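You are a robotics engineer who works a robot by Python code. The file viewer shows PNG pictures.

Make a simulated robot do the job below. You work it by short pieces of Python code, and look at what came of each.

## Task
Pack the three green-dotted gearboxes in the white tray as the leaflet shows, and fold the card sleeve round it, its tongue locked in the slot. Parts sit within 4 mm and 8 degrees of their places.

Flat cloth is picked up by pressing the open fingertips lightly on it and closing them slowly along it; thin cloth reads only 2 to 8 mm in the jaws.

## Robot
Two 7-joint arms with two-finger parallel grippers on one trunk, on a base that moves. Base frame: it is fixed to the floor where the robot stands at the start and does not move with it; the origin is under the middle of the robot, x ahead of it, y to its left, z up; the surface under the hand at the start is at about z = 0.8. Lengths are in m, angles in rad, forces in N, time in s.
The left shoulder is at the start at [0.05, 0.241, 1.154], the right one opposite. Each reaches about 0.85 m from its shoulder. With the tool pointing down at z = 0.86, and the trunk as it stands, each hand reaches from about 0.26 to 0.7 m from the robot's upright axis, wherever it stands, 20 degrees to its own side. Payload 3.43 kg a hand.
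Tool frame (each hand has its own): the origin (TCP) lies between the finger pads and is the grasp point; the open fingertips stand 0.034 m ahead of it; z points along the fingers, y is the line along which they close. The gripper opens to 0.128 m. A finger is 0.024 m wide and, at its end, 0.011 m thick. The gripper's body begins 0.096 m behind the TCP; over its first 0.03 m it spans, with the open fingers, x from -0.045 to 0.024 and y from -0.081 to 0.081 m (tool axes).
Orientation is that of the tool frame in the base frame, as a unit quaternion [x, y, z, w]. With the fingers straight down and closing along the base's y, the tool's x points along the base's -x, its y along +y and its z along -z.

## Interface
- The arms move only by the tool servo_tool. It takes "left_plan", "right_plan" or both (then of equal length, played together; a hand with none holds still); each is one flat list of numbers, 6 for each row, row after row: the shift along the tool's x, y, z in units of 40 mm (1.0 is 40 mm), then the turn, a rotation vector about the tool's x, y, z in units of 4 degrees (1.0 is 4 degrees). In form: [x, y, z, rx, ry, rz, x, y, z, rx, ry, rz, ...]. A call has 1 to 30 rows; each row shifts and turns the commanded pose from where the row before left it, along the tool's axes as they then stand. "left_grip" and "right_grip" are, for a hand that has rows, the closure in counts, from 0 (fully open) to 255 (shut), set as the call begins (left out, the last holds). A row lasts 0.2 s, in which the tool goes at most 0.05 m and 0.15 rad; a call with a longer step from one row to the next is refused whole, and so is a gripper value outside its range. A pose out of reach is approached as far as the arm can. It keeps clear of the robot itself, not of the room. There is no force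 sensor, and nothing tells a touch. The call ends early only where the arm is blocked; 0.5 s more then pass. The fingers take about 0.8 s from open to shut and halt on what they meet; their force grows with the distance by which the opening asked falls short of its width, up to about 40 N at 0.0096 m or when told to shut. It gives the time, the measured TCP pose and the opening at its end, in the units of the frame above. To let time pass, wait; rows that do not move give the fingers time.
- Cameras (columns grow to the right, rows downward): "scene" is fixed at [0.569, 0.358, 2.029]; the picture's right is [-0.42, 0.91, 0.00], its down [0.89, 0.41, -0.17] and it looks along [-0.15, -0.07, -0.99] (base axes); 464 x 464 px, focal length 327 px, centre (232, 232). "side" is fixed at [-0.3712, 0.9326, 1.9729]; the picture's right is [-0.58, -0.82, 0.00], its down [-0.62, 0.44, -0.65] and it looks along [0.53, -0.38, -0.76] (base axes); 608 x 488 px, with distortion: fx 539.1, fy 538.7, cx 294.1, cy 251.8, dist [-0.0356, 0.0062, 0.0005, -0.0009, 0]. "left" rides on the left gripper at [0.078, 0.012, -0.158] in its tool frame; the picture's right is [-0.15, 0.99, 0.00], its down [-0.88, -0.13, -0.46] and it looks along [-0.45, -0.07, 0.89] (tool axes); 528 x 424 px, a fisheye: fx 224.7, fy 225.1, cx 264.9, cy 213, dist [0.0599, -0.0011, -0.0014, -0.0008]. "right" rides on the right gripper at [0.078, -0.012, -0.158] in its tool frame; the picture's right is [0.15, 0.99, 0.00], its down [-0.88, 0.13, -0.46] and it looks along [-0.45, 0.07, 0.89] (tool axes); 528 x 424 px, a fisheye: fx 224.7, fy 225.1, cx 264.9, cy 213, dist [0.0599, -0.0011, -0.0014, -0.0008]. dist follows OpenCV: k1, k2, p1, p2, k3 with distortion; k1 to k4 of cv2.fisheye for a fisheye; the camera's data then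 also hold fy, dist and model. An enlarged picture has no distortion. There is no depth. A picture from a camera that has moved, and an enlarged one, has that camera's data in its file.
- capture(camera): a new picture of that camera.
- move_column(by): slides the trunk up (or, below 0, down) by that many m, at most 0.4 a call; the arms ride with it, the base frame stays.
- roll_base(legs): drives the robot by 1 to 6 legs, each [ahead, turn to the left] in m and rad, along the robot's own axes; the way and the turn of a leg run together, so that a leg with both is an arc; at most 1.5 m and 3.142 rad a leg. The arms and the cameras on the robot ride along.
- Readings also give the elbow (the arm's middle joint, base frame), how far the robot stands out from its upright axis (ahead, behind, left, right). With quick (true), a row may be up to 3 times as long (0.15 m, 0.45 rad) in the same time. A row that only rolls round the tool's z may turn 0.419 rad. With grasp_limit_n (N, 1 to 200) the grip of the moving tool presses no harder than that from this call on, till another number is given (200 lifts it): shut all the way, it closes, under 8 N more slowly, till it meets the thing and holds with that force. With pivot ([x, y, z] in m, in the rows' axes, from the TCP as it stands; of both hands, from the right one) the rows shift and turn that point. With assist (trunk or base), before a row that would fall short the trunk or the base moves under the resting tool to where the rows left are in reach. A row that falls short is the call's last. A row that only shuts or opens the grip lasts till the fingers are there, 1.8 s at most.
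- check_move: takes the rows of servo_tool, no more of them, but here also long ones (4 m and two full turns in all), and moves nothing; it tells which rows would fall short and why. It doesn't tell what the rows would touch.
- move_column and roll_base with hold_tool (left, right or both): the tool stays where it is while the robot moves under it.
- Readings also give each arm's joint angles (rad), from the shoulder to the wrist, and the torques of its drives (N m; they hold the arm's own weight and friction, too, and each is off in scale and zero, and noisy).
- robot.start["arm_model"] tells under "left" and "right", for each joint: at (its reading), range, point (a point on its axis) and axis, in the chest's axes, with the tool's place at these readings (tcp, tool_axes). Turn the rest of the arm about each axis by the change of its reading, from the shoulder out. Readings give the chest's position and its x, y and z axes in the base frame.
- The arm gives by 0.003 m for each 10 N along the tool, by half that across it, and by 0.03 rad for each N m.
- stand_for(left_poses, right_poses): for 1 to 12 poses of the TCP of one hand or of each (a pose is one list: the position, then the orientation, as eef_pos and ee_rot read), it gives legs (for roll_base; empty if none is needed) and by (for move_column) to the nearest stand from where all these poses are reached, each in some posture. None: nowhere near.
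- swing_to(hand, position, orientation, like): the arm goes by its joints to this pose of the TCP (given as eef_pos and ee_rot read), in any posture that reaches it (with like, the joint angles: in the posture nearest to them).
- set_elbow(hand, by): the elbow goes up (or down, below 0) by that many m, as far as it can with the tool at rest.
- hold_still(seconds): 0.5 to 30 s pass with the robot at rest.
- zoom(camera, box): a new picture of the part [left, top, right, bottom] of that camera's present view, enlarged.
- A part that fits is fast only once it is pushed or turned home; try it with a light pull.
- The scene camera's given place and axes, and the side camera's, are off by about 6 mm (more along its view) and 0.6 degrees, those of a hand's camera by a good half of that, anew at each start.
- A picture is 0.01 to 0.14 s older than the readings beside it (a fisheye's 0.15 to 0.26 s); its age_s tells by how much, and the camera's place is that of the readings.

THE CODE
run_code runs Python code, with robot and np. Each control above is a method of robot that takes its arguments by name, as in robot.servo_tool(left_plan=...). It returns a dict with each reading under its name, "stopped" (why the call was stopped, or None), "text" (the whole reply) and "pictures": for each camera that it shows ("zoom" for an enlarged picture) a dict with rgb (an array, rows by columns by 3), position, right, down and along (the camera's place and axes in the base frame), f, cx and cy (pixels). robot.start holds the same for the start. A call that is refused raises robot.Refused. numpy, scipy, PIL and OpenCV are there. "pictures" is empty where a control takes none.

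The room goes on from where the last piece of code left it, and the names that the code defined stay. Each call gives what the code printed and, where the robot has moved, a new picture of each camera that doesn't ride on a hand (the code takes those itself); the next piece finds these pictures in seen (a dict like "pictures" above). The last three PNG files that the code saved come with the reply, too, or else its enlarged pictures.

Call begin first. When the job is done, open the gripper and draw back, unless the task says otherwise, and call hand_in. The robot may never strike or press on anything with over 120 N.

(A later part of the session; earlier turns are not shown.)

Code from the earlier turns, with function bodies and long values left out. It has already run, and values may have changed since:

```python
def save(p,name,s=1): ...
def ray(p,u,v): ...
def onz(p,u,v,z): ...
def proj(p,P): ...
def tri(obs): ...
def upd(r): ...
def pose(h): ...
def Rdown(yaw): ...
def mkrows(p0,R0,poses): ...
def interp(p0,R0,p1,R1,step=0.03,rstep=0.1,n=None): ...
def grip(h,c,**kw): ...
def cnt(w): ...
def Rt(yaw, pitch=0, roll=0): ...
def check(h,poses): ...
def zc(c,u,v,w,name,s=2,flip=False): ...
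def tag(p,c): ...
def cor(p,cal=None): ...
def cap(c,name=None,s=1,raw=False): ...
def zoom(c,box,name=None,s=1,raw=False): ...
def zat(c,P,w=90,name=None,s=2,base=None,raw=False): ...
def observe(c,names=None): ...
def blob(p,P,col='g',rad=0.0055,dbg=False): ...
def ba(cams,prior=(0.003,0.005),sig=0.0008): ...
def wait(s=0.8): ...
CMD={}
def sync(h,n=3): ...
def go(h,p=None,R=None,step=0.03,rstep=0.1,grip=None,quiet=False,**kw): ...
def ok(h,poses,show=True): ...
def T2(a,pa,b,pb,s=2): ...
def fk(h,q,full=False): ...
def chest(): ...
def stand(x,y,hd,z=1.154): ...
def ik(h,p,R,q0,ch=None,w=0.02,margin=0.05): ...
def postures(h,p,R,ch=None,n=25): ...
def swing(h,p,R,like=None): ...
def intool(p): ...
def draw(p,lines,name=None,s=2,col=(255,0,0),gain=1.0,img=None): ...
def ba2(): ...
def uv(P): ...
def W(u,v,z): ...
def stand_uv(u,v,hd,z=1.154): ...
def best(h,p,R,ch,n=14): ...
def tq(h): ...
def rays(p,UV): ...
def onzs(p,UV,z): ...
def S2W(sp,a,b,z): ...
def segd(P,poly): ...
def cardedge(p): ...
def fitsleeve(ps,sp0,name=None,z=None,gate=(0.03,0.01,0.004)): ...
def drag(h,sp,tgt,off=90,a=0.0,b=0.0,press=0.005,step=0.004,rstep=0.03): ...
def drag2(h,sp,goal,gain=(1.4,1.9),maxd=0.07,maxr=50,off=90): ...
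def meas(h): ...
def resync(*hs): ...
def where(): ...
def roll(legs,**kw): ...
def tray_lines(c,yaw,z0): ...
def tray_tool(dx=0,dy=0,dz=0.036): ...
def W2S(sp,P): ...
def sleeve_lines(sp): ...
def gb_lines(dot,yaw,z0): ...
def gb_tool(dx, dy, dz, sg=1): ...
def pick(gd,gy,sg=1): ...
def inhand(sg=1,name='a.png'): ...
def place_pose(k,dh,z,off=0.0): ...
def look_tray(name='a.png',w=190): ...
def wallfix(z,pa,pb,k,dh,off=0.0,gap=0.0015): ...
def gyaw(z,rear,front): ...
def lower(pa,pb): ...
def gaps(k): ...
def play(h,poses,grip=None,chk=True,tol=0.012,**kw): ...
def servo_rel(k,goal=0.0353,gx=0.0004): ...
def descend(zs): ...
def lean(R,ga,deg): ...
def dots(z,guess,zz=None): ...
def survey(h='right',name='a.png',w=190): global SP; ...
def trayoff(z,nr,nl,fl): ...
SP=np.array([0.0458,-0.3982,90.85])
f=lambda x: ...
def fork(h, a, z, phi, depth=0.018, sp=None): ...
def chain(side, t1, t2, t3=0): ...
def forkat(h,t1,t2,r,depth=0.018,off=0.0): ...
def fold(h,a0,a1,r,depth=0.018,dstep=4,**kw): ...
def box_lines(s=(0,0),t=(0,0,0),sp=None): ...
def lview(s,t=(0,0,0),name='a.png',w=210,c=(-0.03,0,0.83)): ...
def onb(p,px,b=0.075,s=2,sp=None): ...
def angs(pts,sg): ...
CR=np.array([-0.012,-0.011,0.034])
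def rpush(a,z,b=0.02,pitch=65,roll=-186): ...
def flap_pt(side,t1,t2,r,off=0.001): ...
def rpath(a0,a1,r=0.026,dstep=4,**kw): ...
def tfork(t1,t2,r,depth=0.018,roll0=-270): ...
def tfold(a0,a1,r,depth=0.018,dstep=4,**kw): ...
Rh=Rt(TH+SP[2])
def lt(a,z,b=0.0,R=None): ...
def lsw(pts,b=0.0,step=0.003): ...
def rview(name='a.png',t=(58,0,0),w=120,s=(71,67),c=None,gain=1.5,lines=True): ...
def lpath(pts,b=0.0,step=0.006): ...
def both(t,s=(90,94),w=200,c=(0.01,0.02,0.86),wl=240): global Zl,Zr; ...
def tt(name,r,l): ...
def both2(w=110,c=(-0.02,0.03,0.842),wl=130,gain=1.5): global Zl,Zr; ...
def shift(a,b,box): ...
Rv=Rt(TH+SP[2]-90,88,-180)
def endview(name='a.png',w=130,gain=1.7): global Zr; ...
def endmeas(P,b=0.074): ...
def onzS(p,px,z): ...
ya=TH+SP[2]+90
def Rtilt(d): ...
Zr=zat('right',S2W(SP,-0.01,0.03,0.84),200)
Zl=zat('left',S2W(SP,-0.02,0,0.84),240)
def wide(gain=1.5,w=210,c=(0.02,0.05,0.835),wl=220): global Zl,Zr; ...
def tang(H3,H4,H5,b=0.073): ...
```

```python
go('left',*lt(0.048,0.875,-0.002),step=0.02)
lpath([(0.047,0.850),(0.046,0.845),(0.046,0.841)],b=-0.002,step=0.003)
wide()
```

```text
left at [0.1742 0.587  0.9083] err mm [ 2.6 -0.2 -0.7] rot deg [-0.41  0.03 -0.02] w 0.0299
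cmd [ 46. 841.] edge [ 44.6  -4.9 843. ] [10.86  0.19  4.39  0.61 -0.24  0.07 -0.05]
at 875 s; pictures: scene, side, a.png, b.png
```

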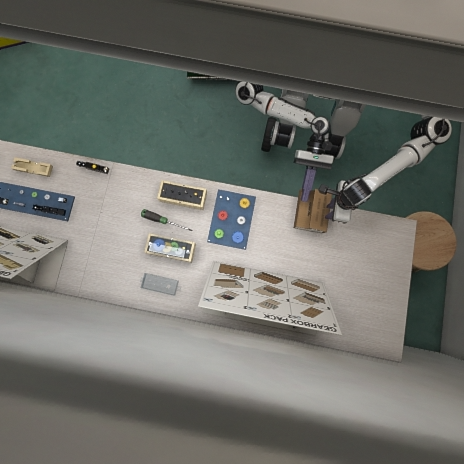

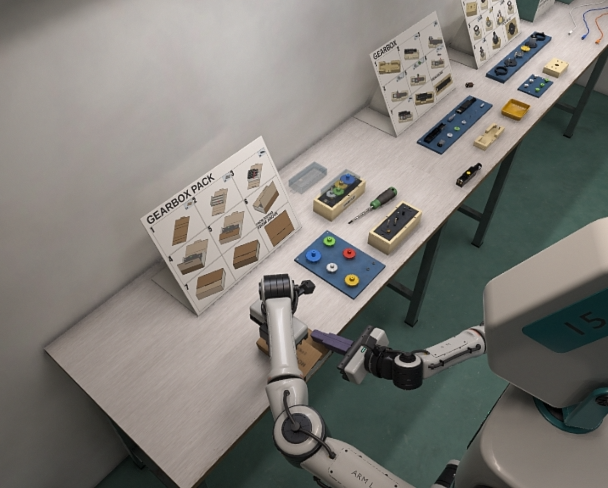

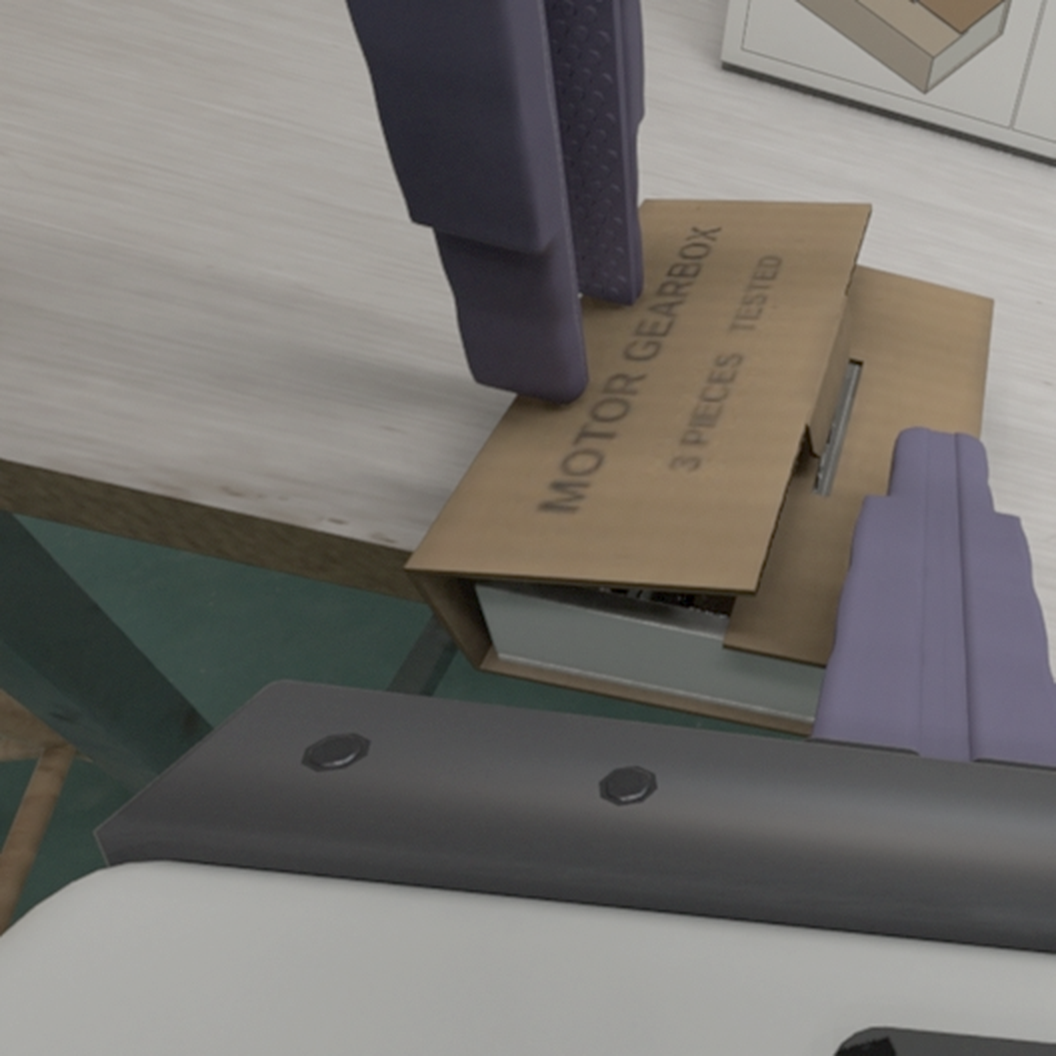

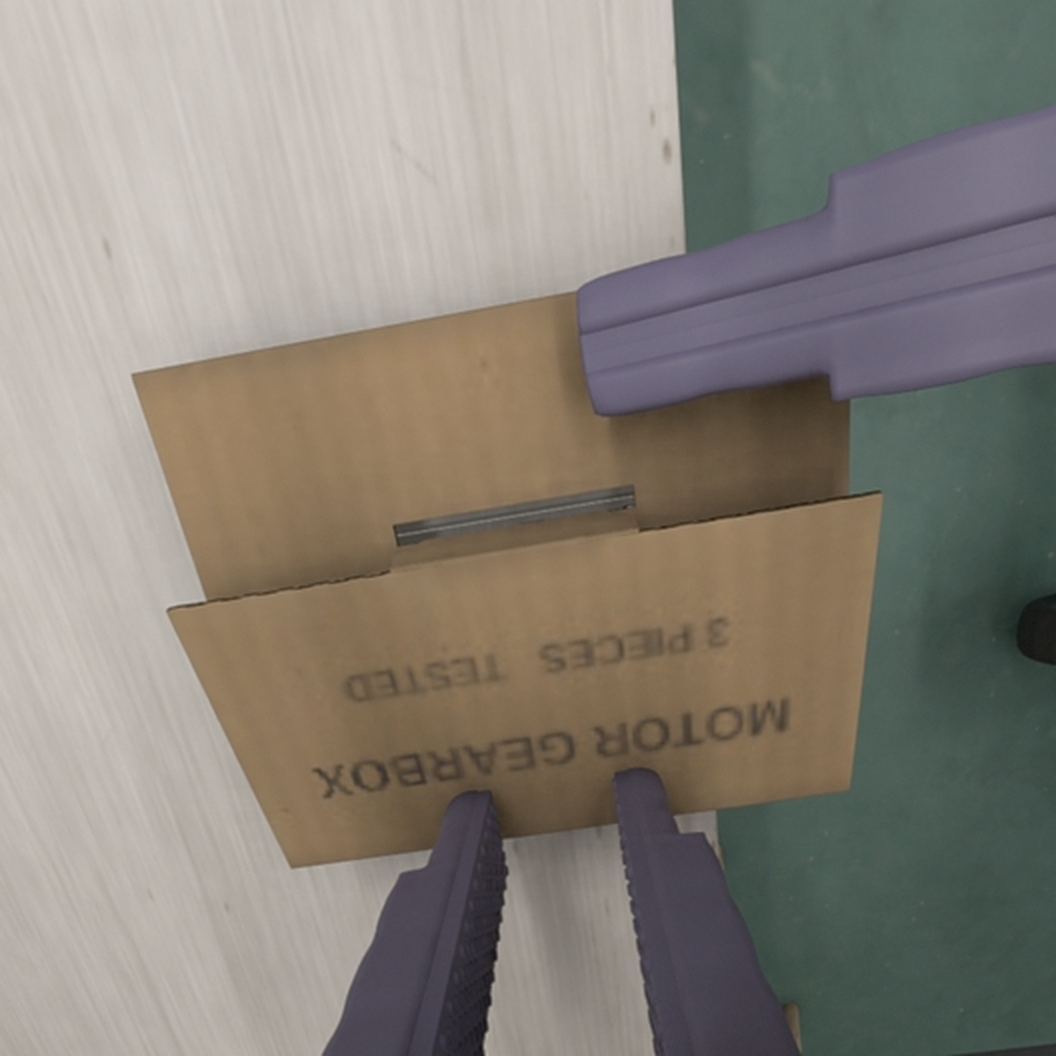

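```python
tang((481,667),(410,572),(756,594))
lpath([(0.050,0.8405),(0.054,0.839),(0.058,0.837)],b=-0.002,step=0.002)
wide()
```

```text
pts [[49.2, 803.5], [56.9, 837.7], [-11.7, 856.3]] len [35.1 71. ] angles [77.3 87.6]
cmd [ 58. 837.] edge [ 53.9  -2.7 839.7] [10.7  -0.08  4.26  0.98 -0.16  0.09  0.08]
at 878 s; pictures: scene, side, a.png, b.png
```

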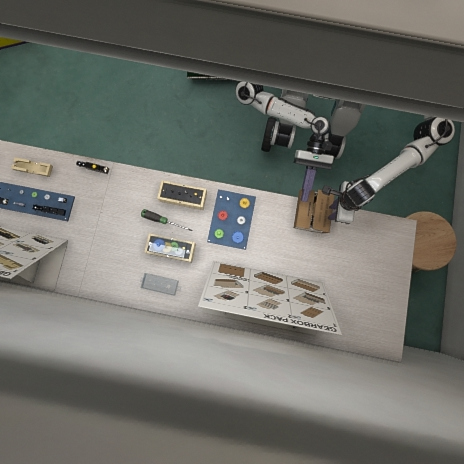

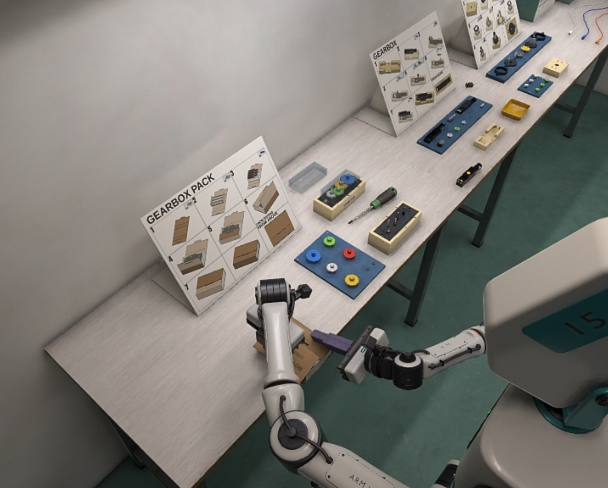

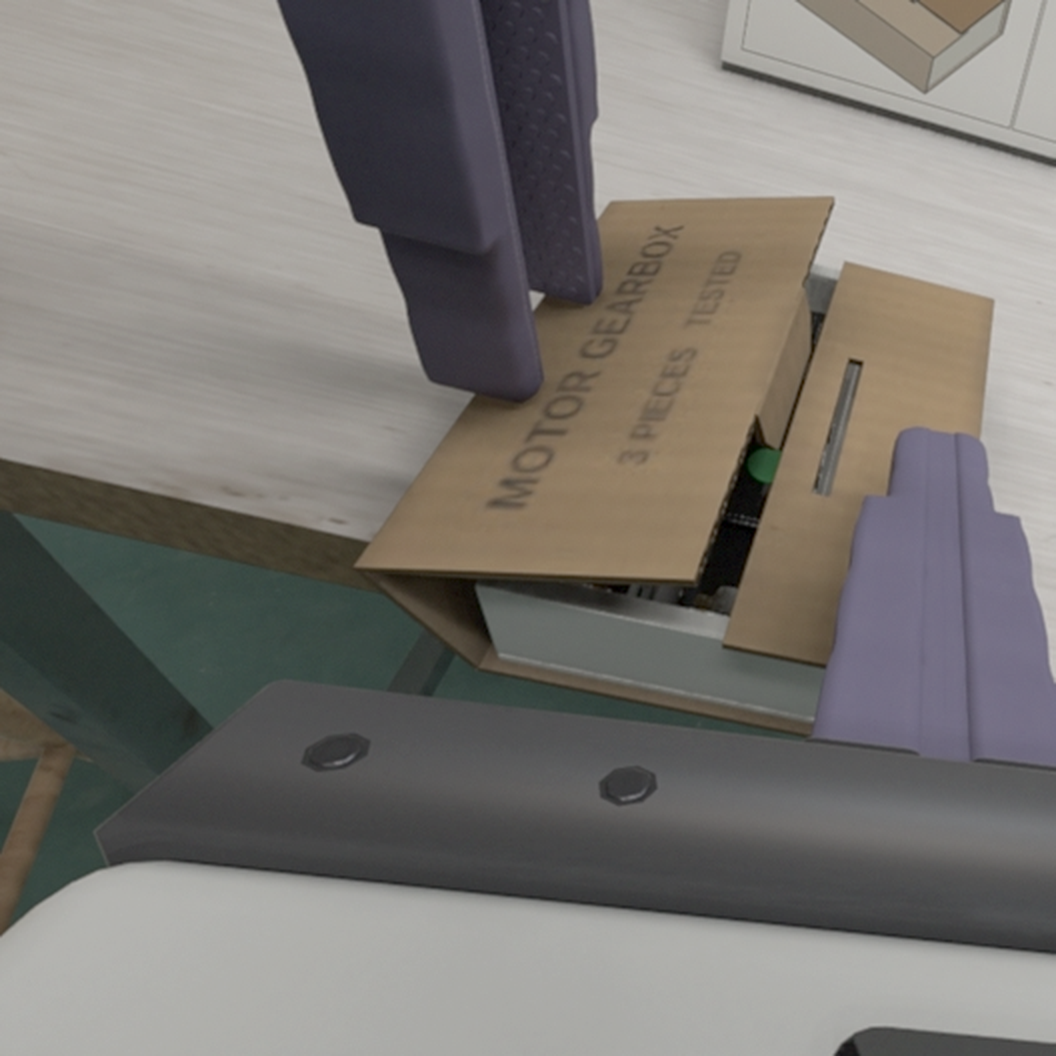

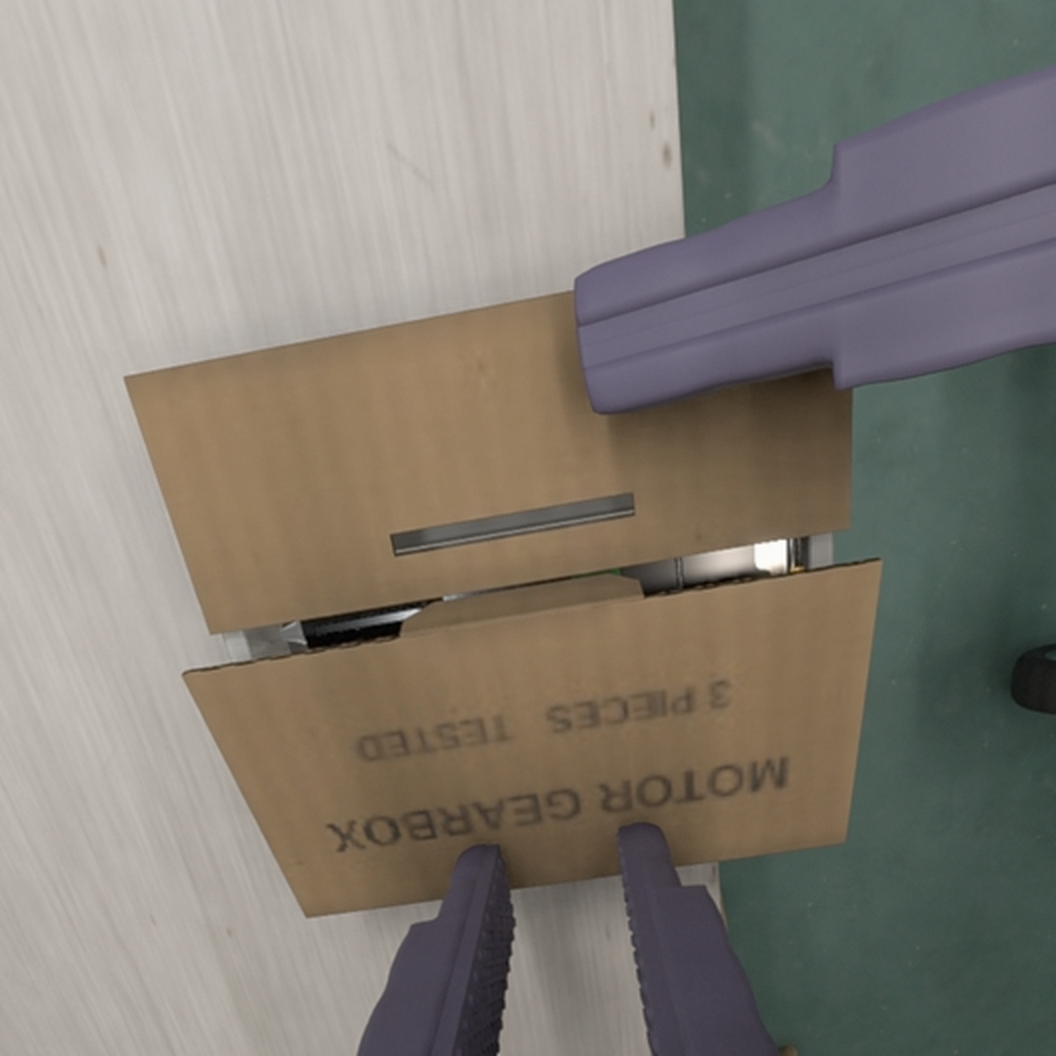

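```python
tang((481,667),(361,570),(697,583))
lpath([(0.061,0.8345),(0.0635,0.832)],b=-0.002,step=0.0015)
wide()
```

```text
pts [[49.3, 803.3], [67.3, 834.5], [-0.3, 855.5]] len [36.  70.8] angles [ 59.9 102.8]
cmd [ 63.5 832. ] edge [ 62.   -2.8 834.5] [10.75 -0.17  4.54  0.58 -0.13 -0.38  0.06]
at 880 s; pictures: scene, side, a.png, b.png
```

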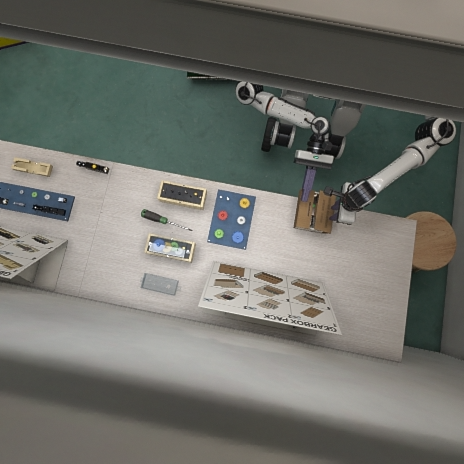

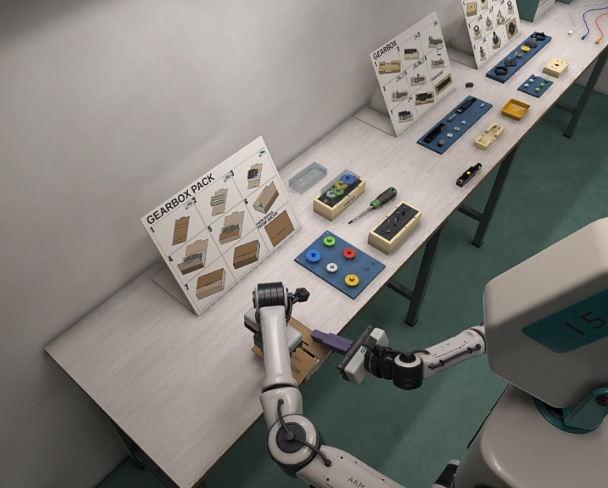

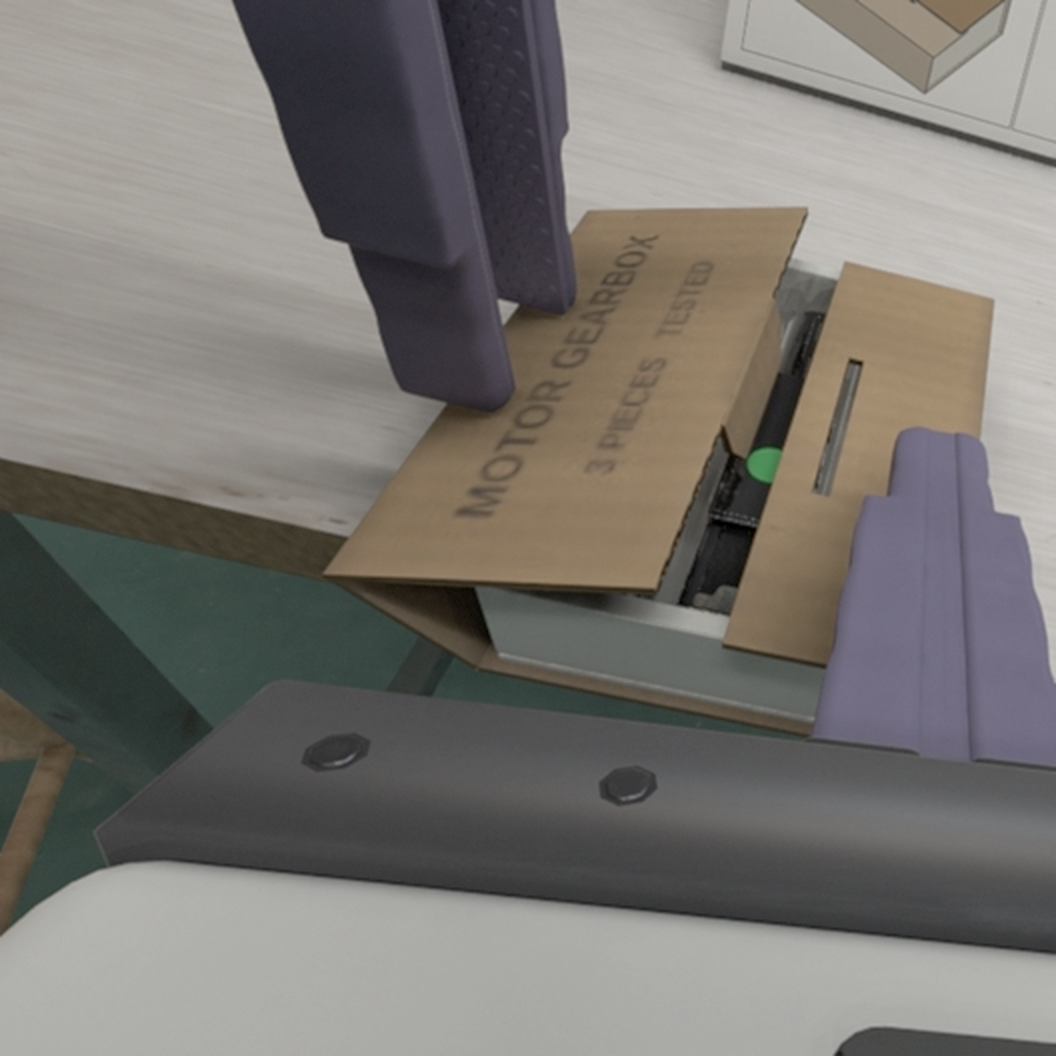

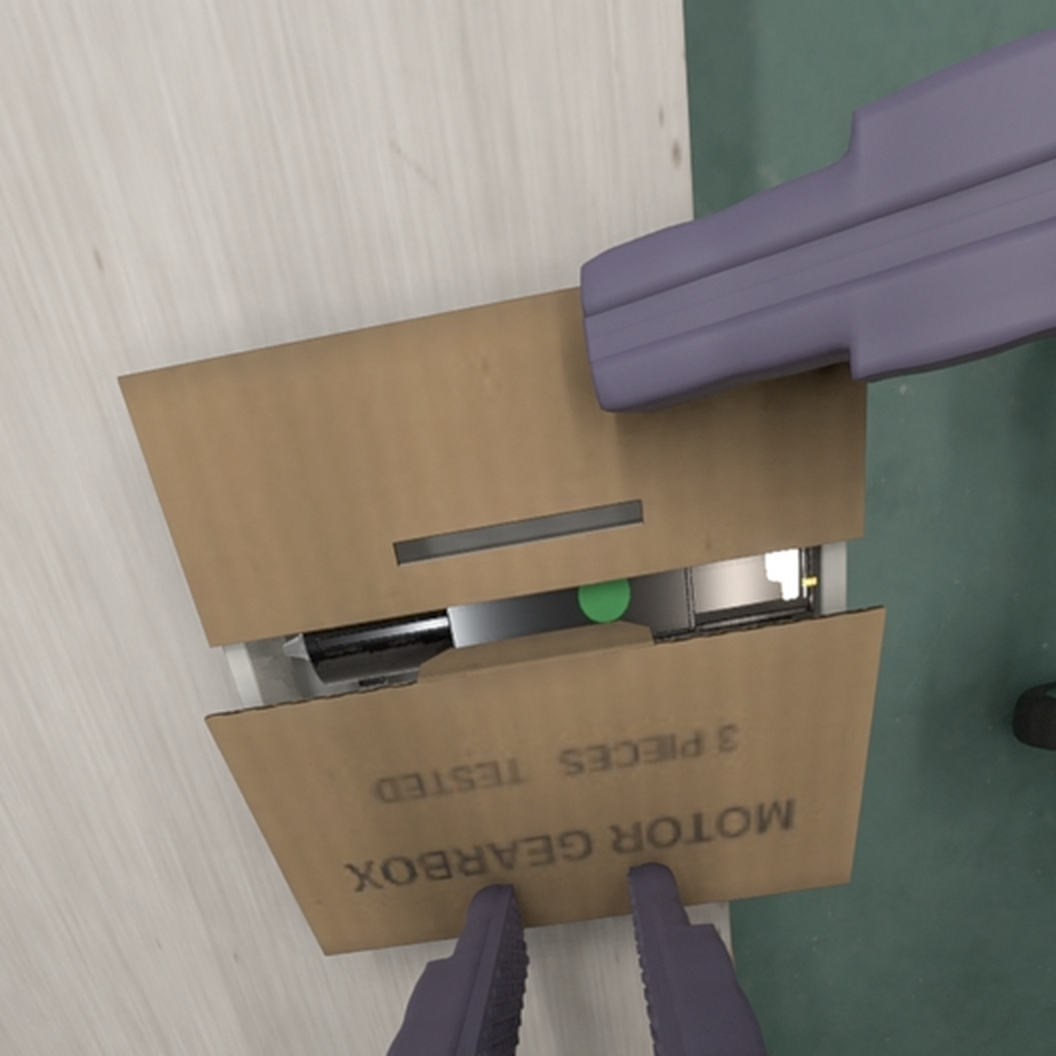

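```python
tang((481,667),(330,576),(657,591))
wait(4)
lpath([(0.060,0.837),(0.055,0.843),(0.053,0.852),(0.055,0.875)],b=-0.002,step=0.003)
wide()
```

```text
pts [[49.3, 803.4], [74.7, 829.7], [7.5, 850.0]] len [36.6 70.2] angles [ 45.9 117.3]
cmd [ 55. 875.] edge [ 53.4  -2.2 874.7] [13.06 -1.    6.69  0.99  0.06 -0.02  0.02]
at 889 s; pictures: scene, side, a.png, b.png
```

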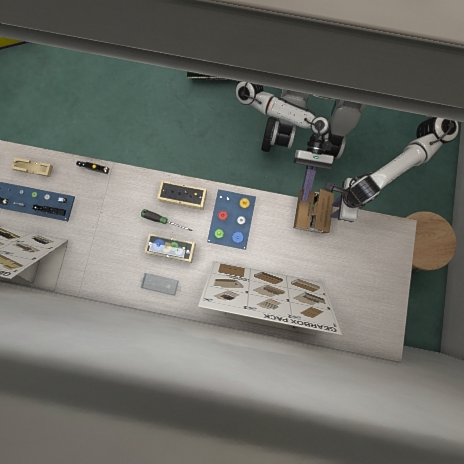

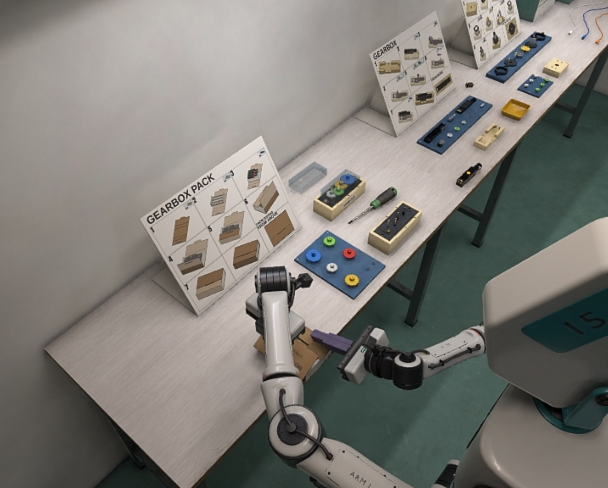

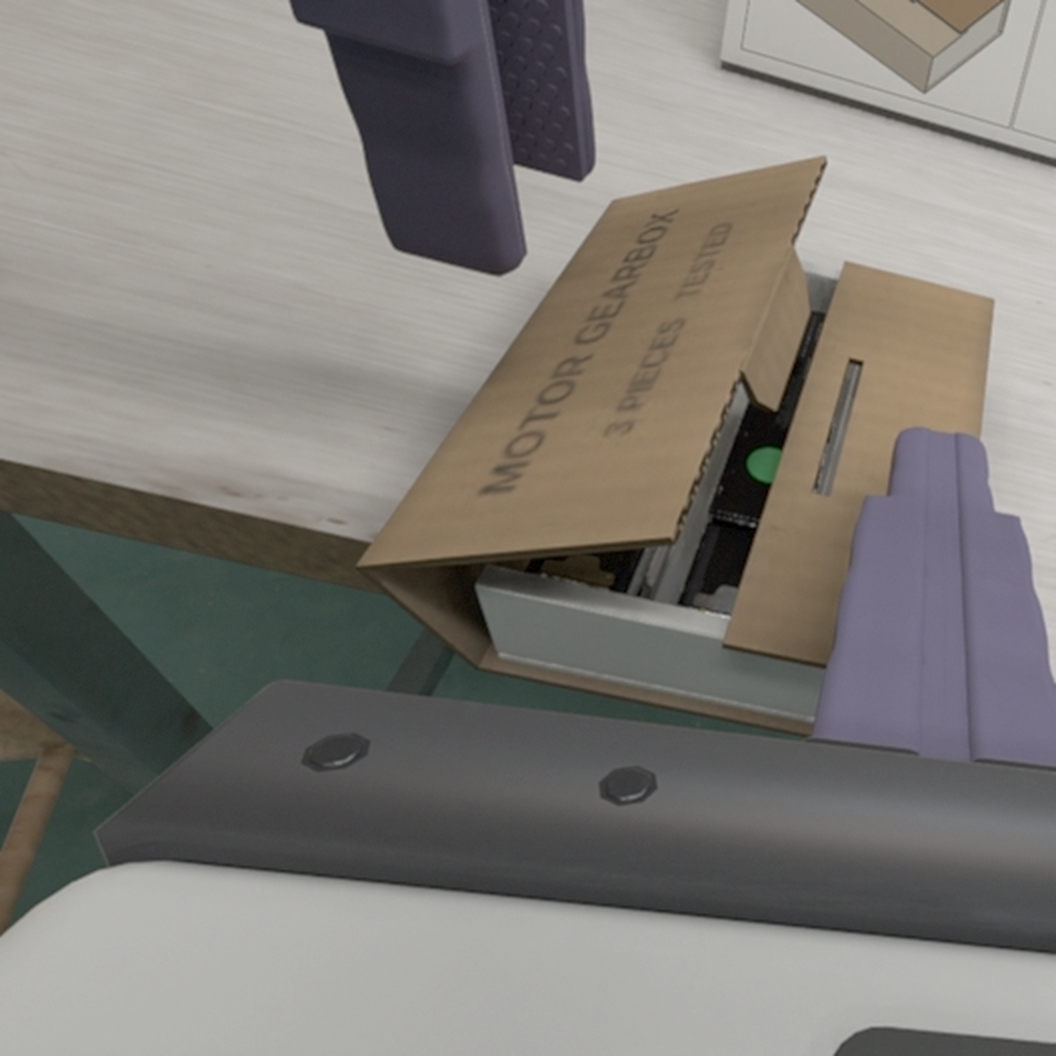

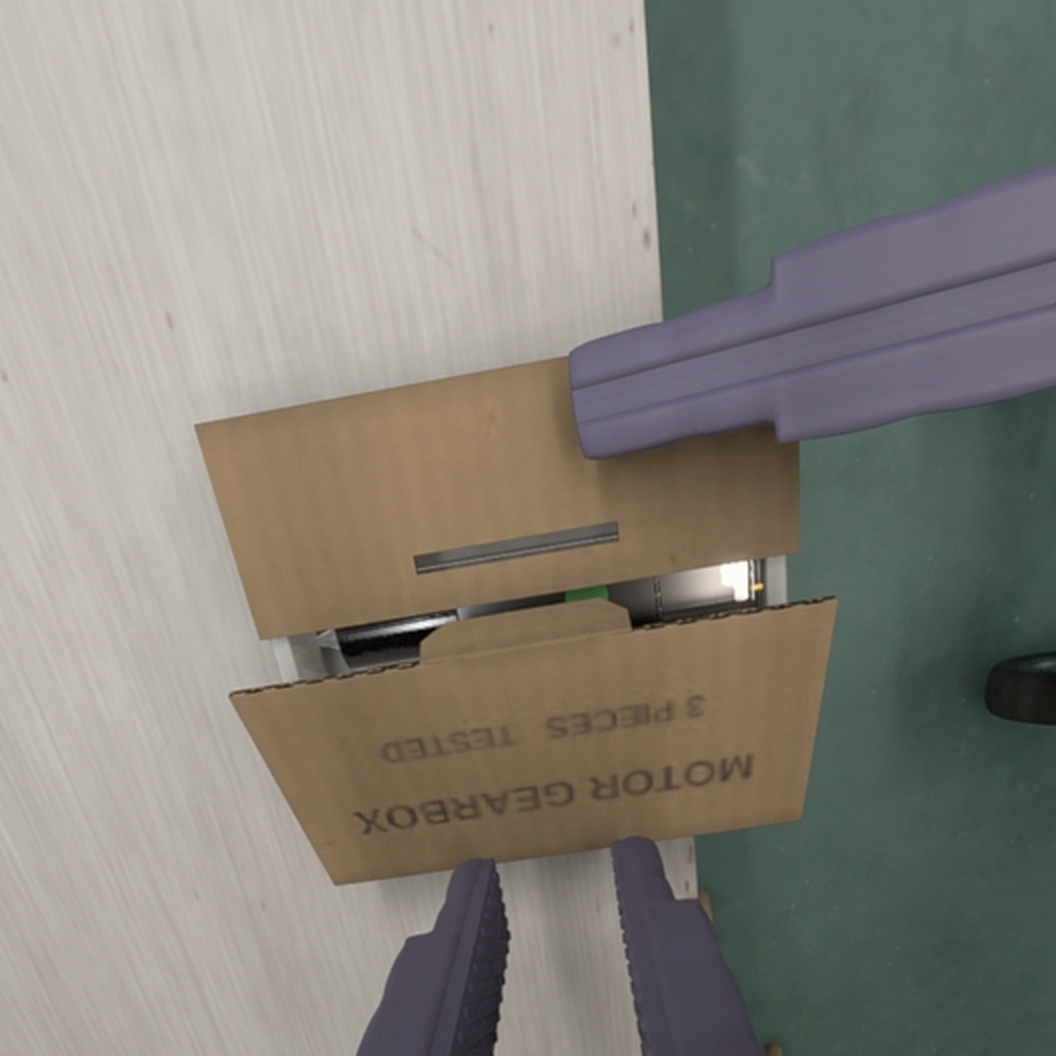

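```python
tang((481,667),(364,569),(673,544))
lpath([(0.078,0.87),(0.078,0.820)],b=-0.002,step=0.015)
lpath([(0.068,0.820),(0.0605,0.822)],b=-0.002,step=0.003)
wide(w=150,c=(0.0,0.04,0.838),wl=150)
```

```text
pts [[49.1, 803.7], [66.3, 835.4], [4.1, 866.2]] len [36.1 69.4] angles [61.5 92.2]
cmd [ 78. 820.] edge [ 76.3  -3.1 819.1] [12.97 -0.01  6.62  1.38  0.11 -0.02 -0.01]
cmd [ 60.5 822. ] edge [ 59.8  -2.5 821.4] [12.72 -0.84  6.69  1.5   0.31 -0.41 -0.03]
at 894 s; pictures: scene, side, a.png, b.png
```

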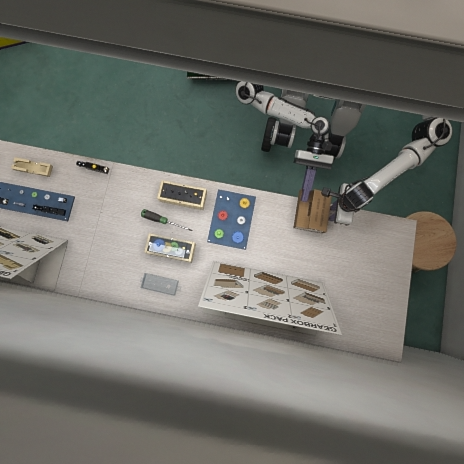

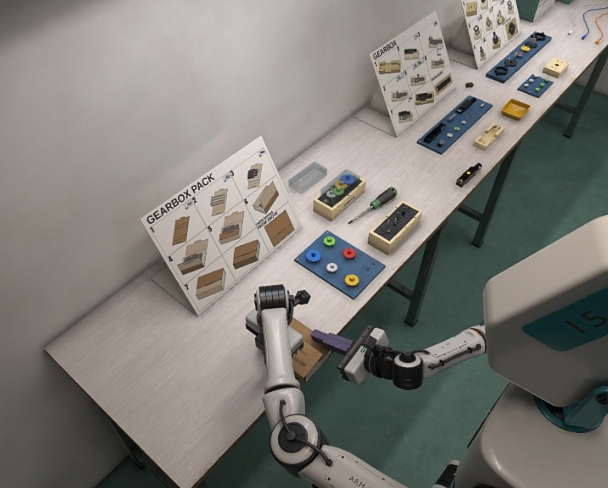

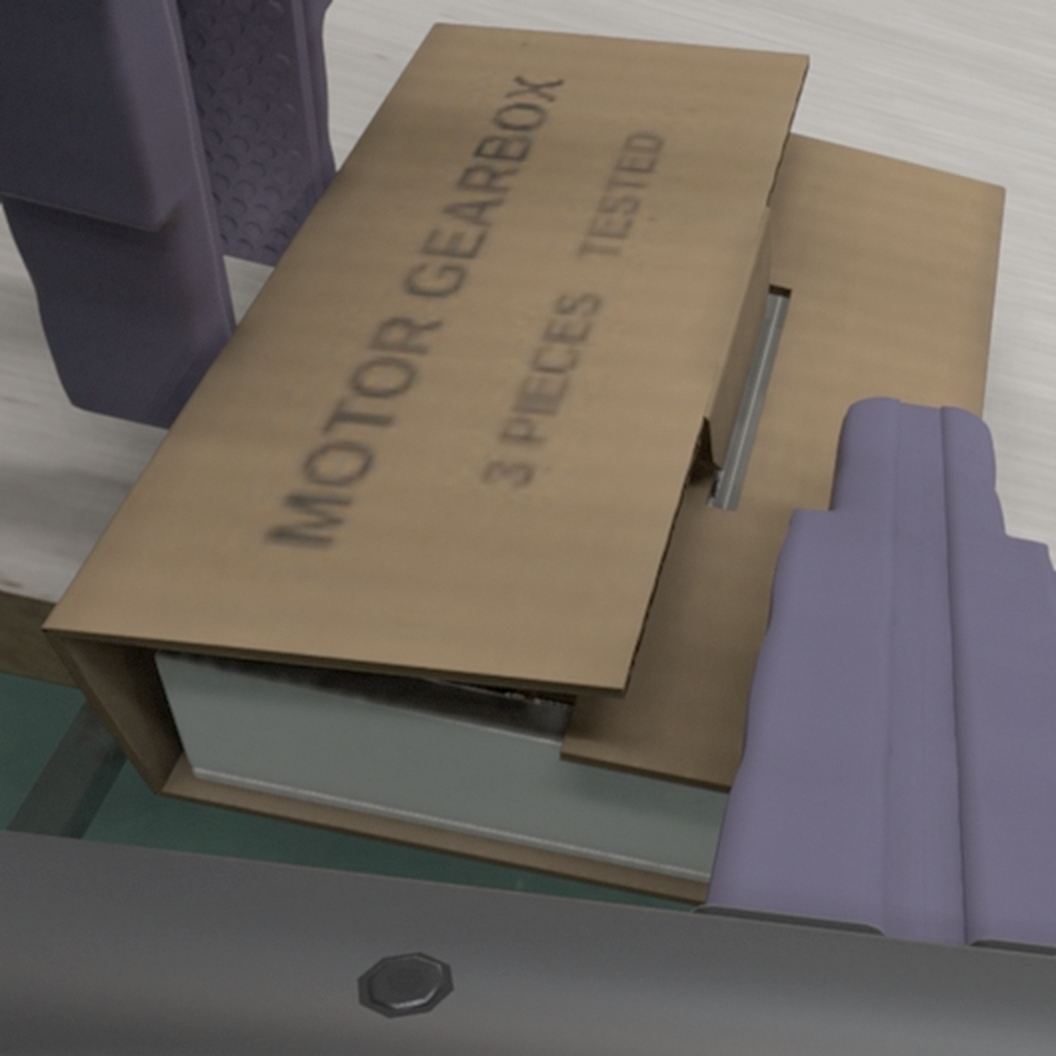

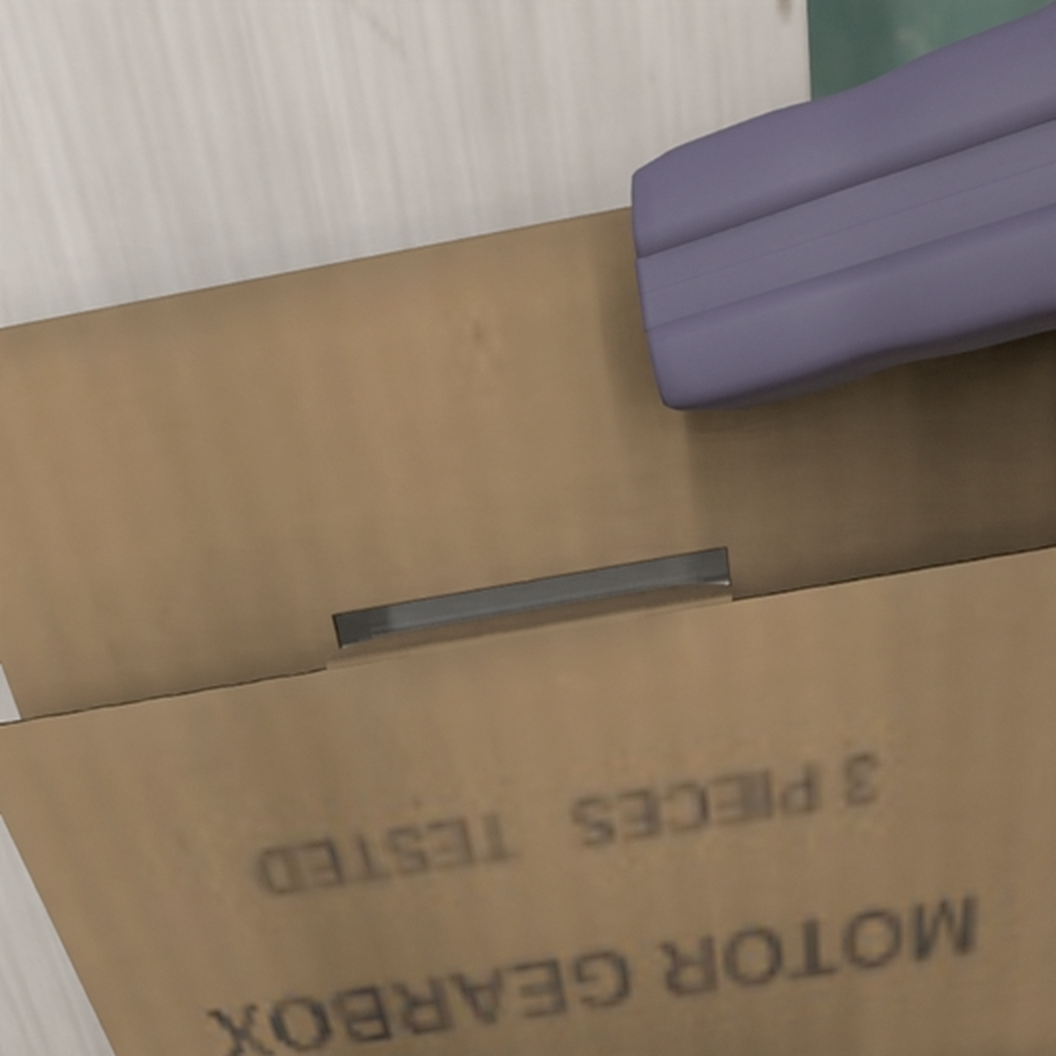

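```python
lpath([(0.0565,0.8225)],b=-0.002,step=0.001)
wide(w=150,c=(0.0,0.04,0.838),wl=150)
```

```text
cmd [ 56.5 822.5] edge [ 57.   -3.5 822.3] [13.37 -1.87  7.24  1.6   0.32 -0.53 -0.04]
at 896 s; pictures: scene, side, a.png, b.png
```

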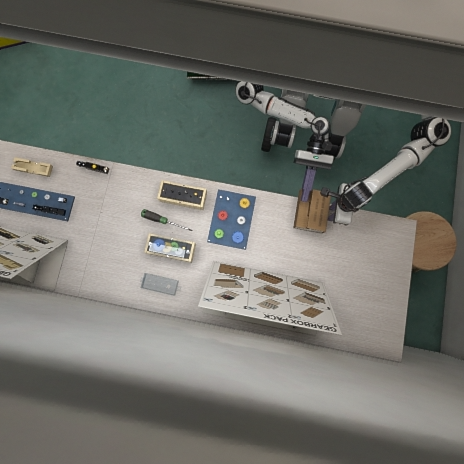

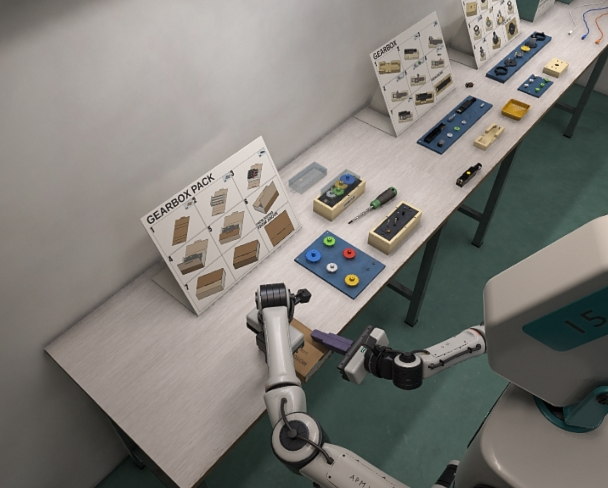

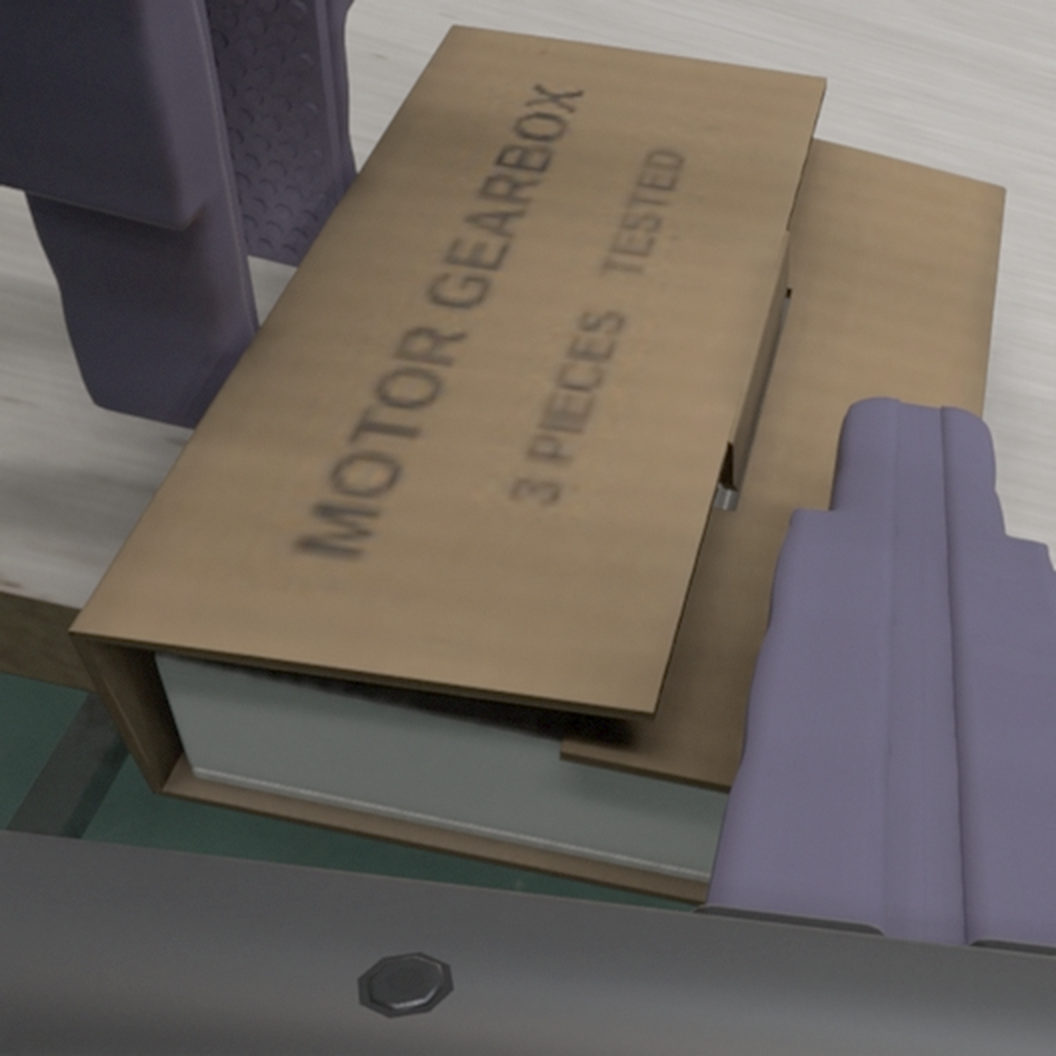

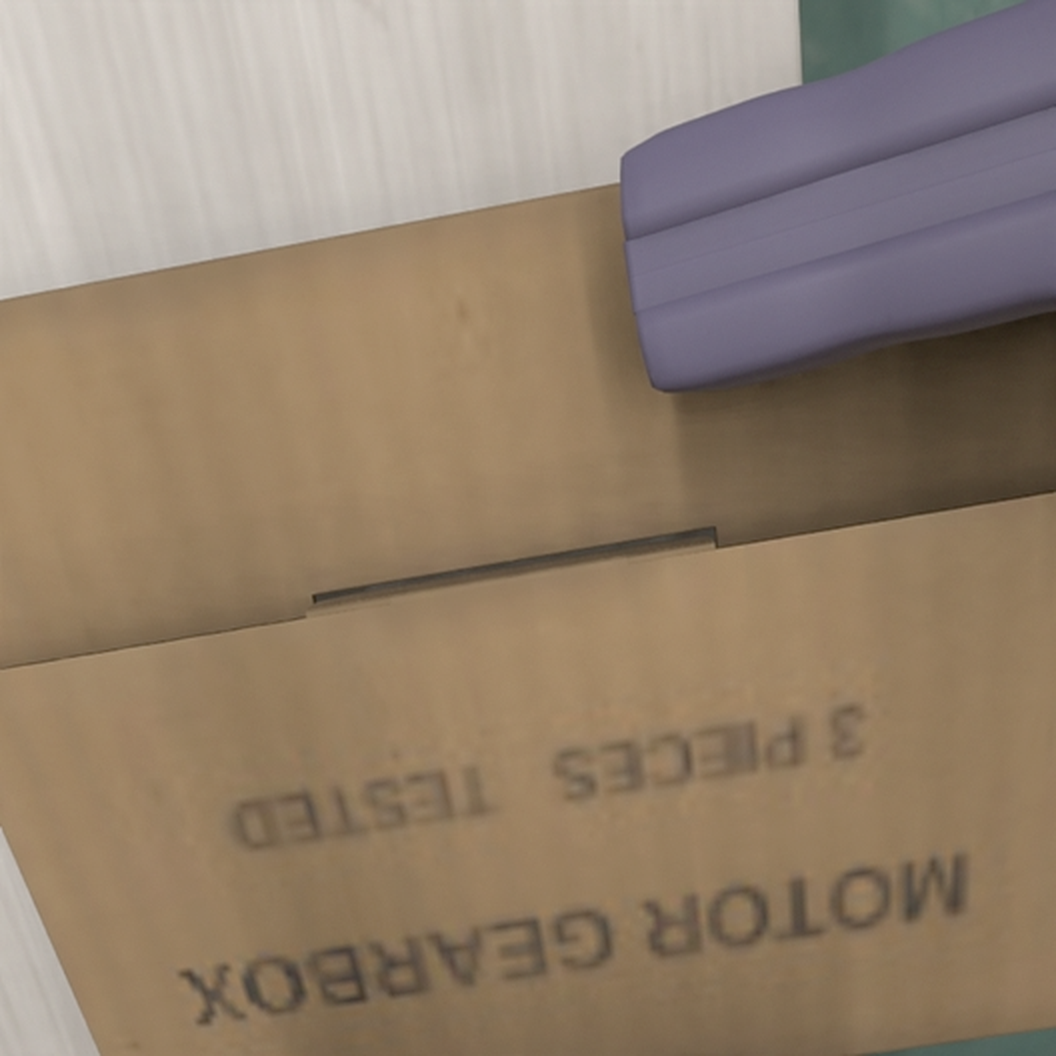

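```python
def two(pl,pr,n=3):
    Lp=interp(*CMD['left'],*pl,n=n); Rp=interp(*CMD['right'],*pr,n=n)
    a={'left_plan':[float(x) for x in np.concatenate(mkrows(*CMD['left'],Lp))],'right_plan':[float(x) for x in np.concatenate(mkrows(*CMD['right'],Rp))]}
    r=upd(robot.servo_tool(**a)); CMD['left']=pl; CMD['right']=pr
    if r['stopped'] or 'out of reach' in r['text']: print(r['text'])
    wait()
    print('L',np.round(W2S(SP,pose('left')[0]+pose('left')[1].apply([0.012,0,0.034]))*1e3,1),tq('left'),'R',np.round(W2S(SP,pose('right')[0]+pose('right')[1].apply(CR))*1e3,1))
two(lt(0.0525,0.8228,-0.002),rpush(-0.0385,0.829,b=0.026),n=4)
wide(w=150,c=(0.0,0.04,0.838),wl=150)
```

```text
L [ 51.1  -4.5 824. ] [12.58 -4.37  7.03  2.05  0.8  -0.9   0.07] R [-36.8  25.  835.5]
at 898 s; pictures: scene, side, a.png, b.png
```

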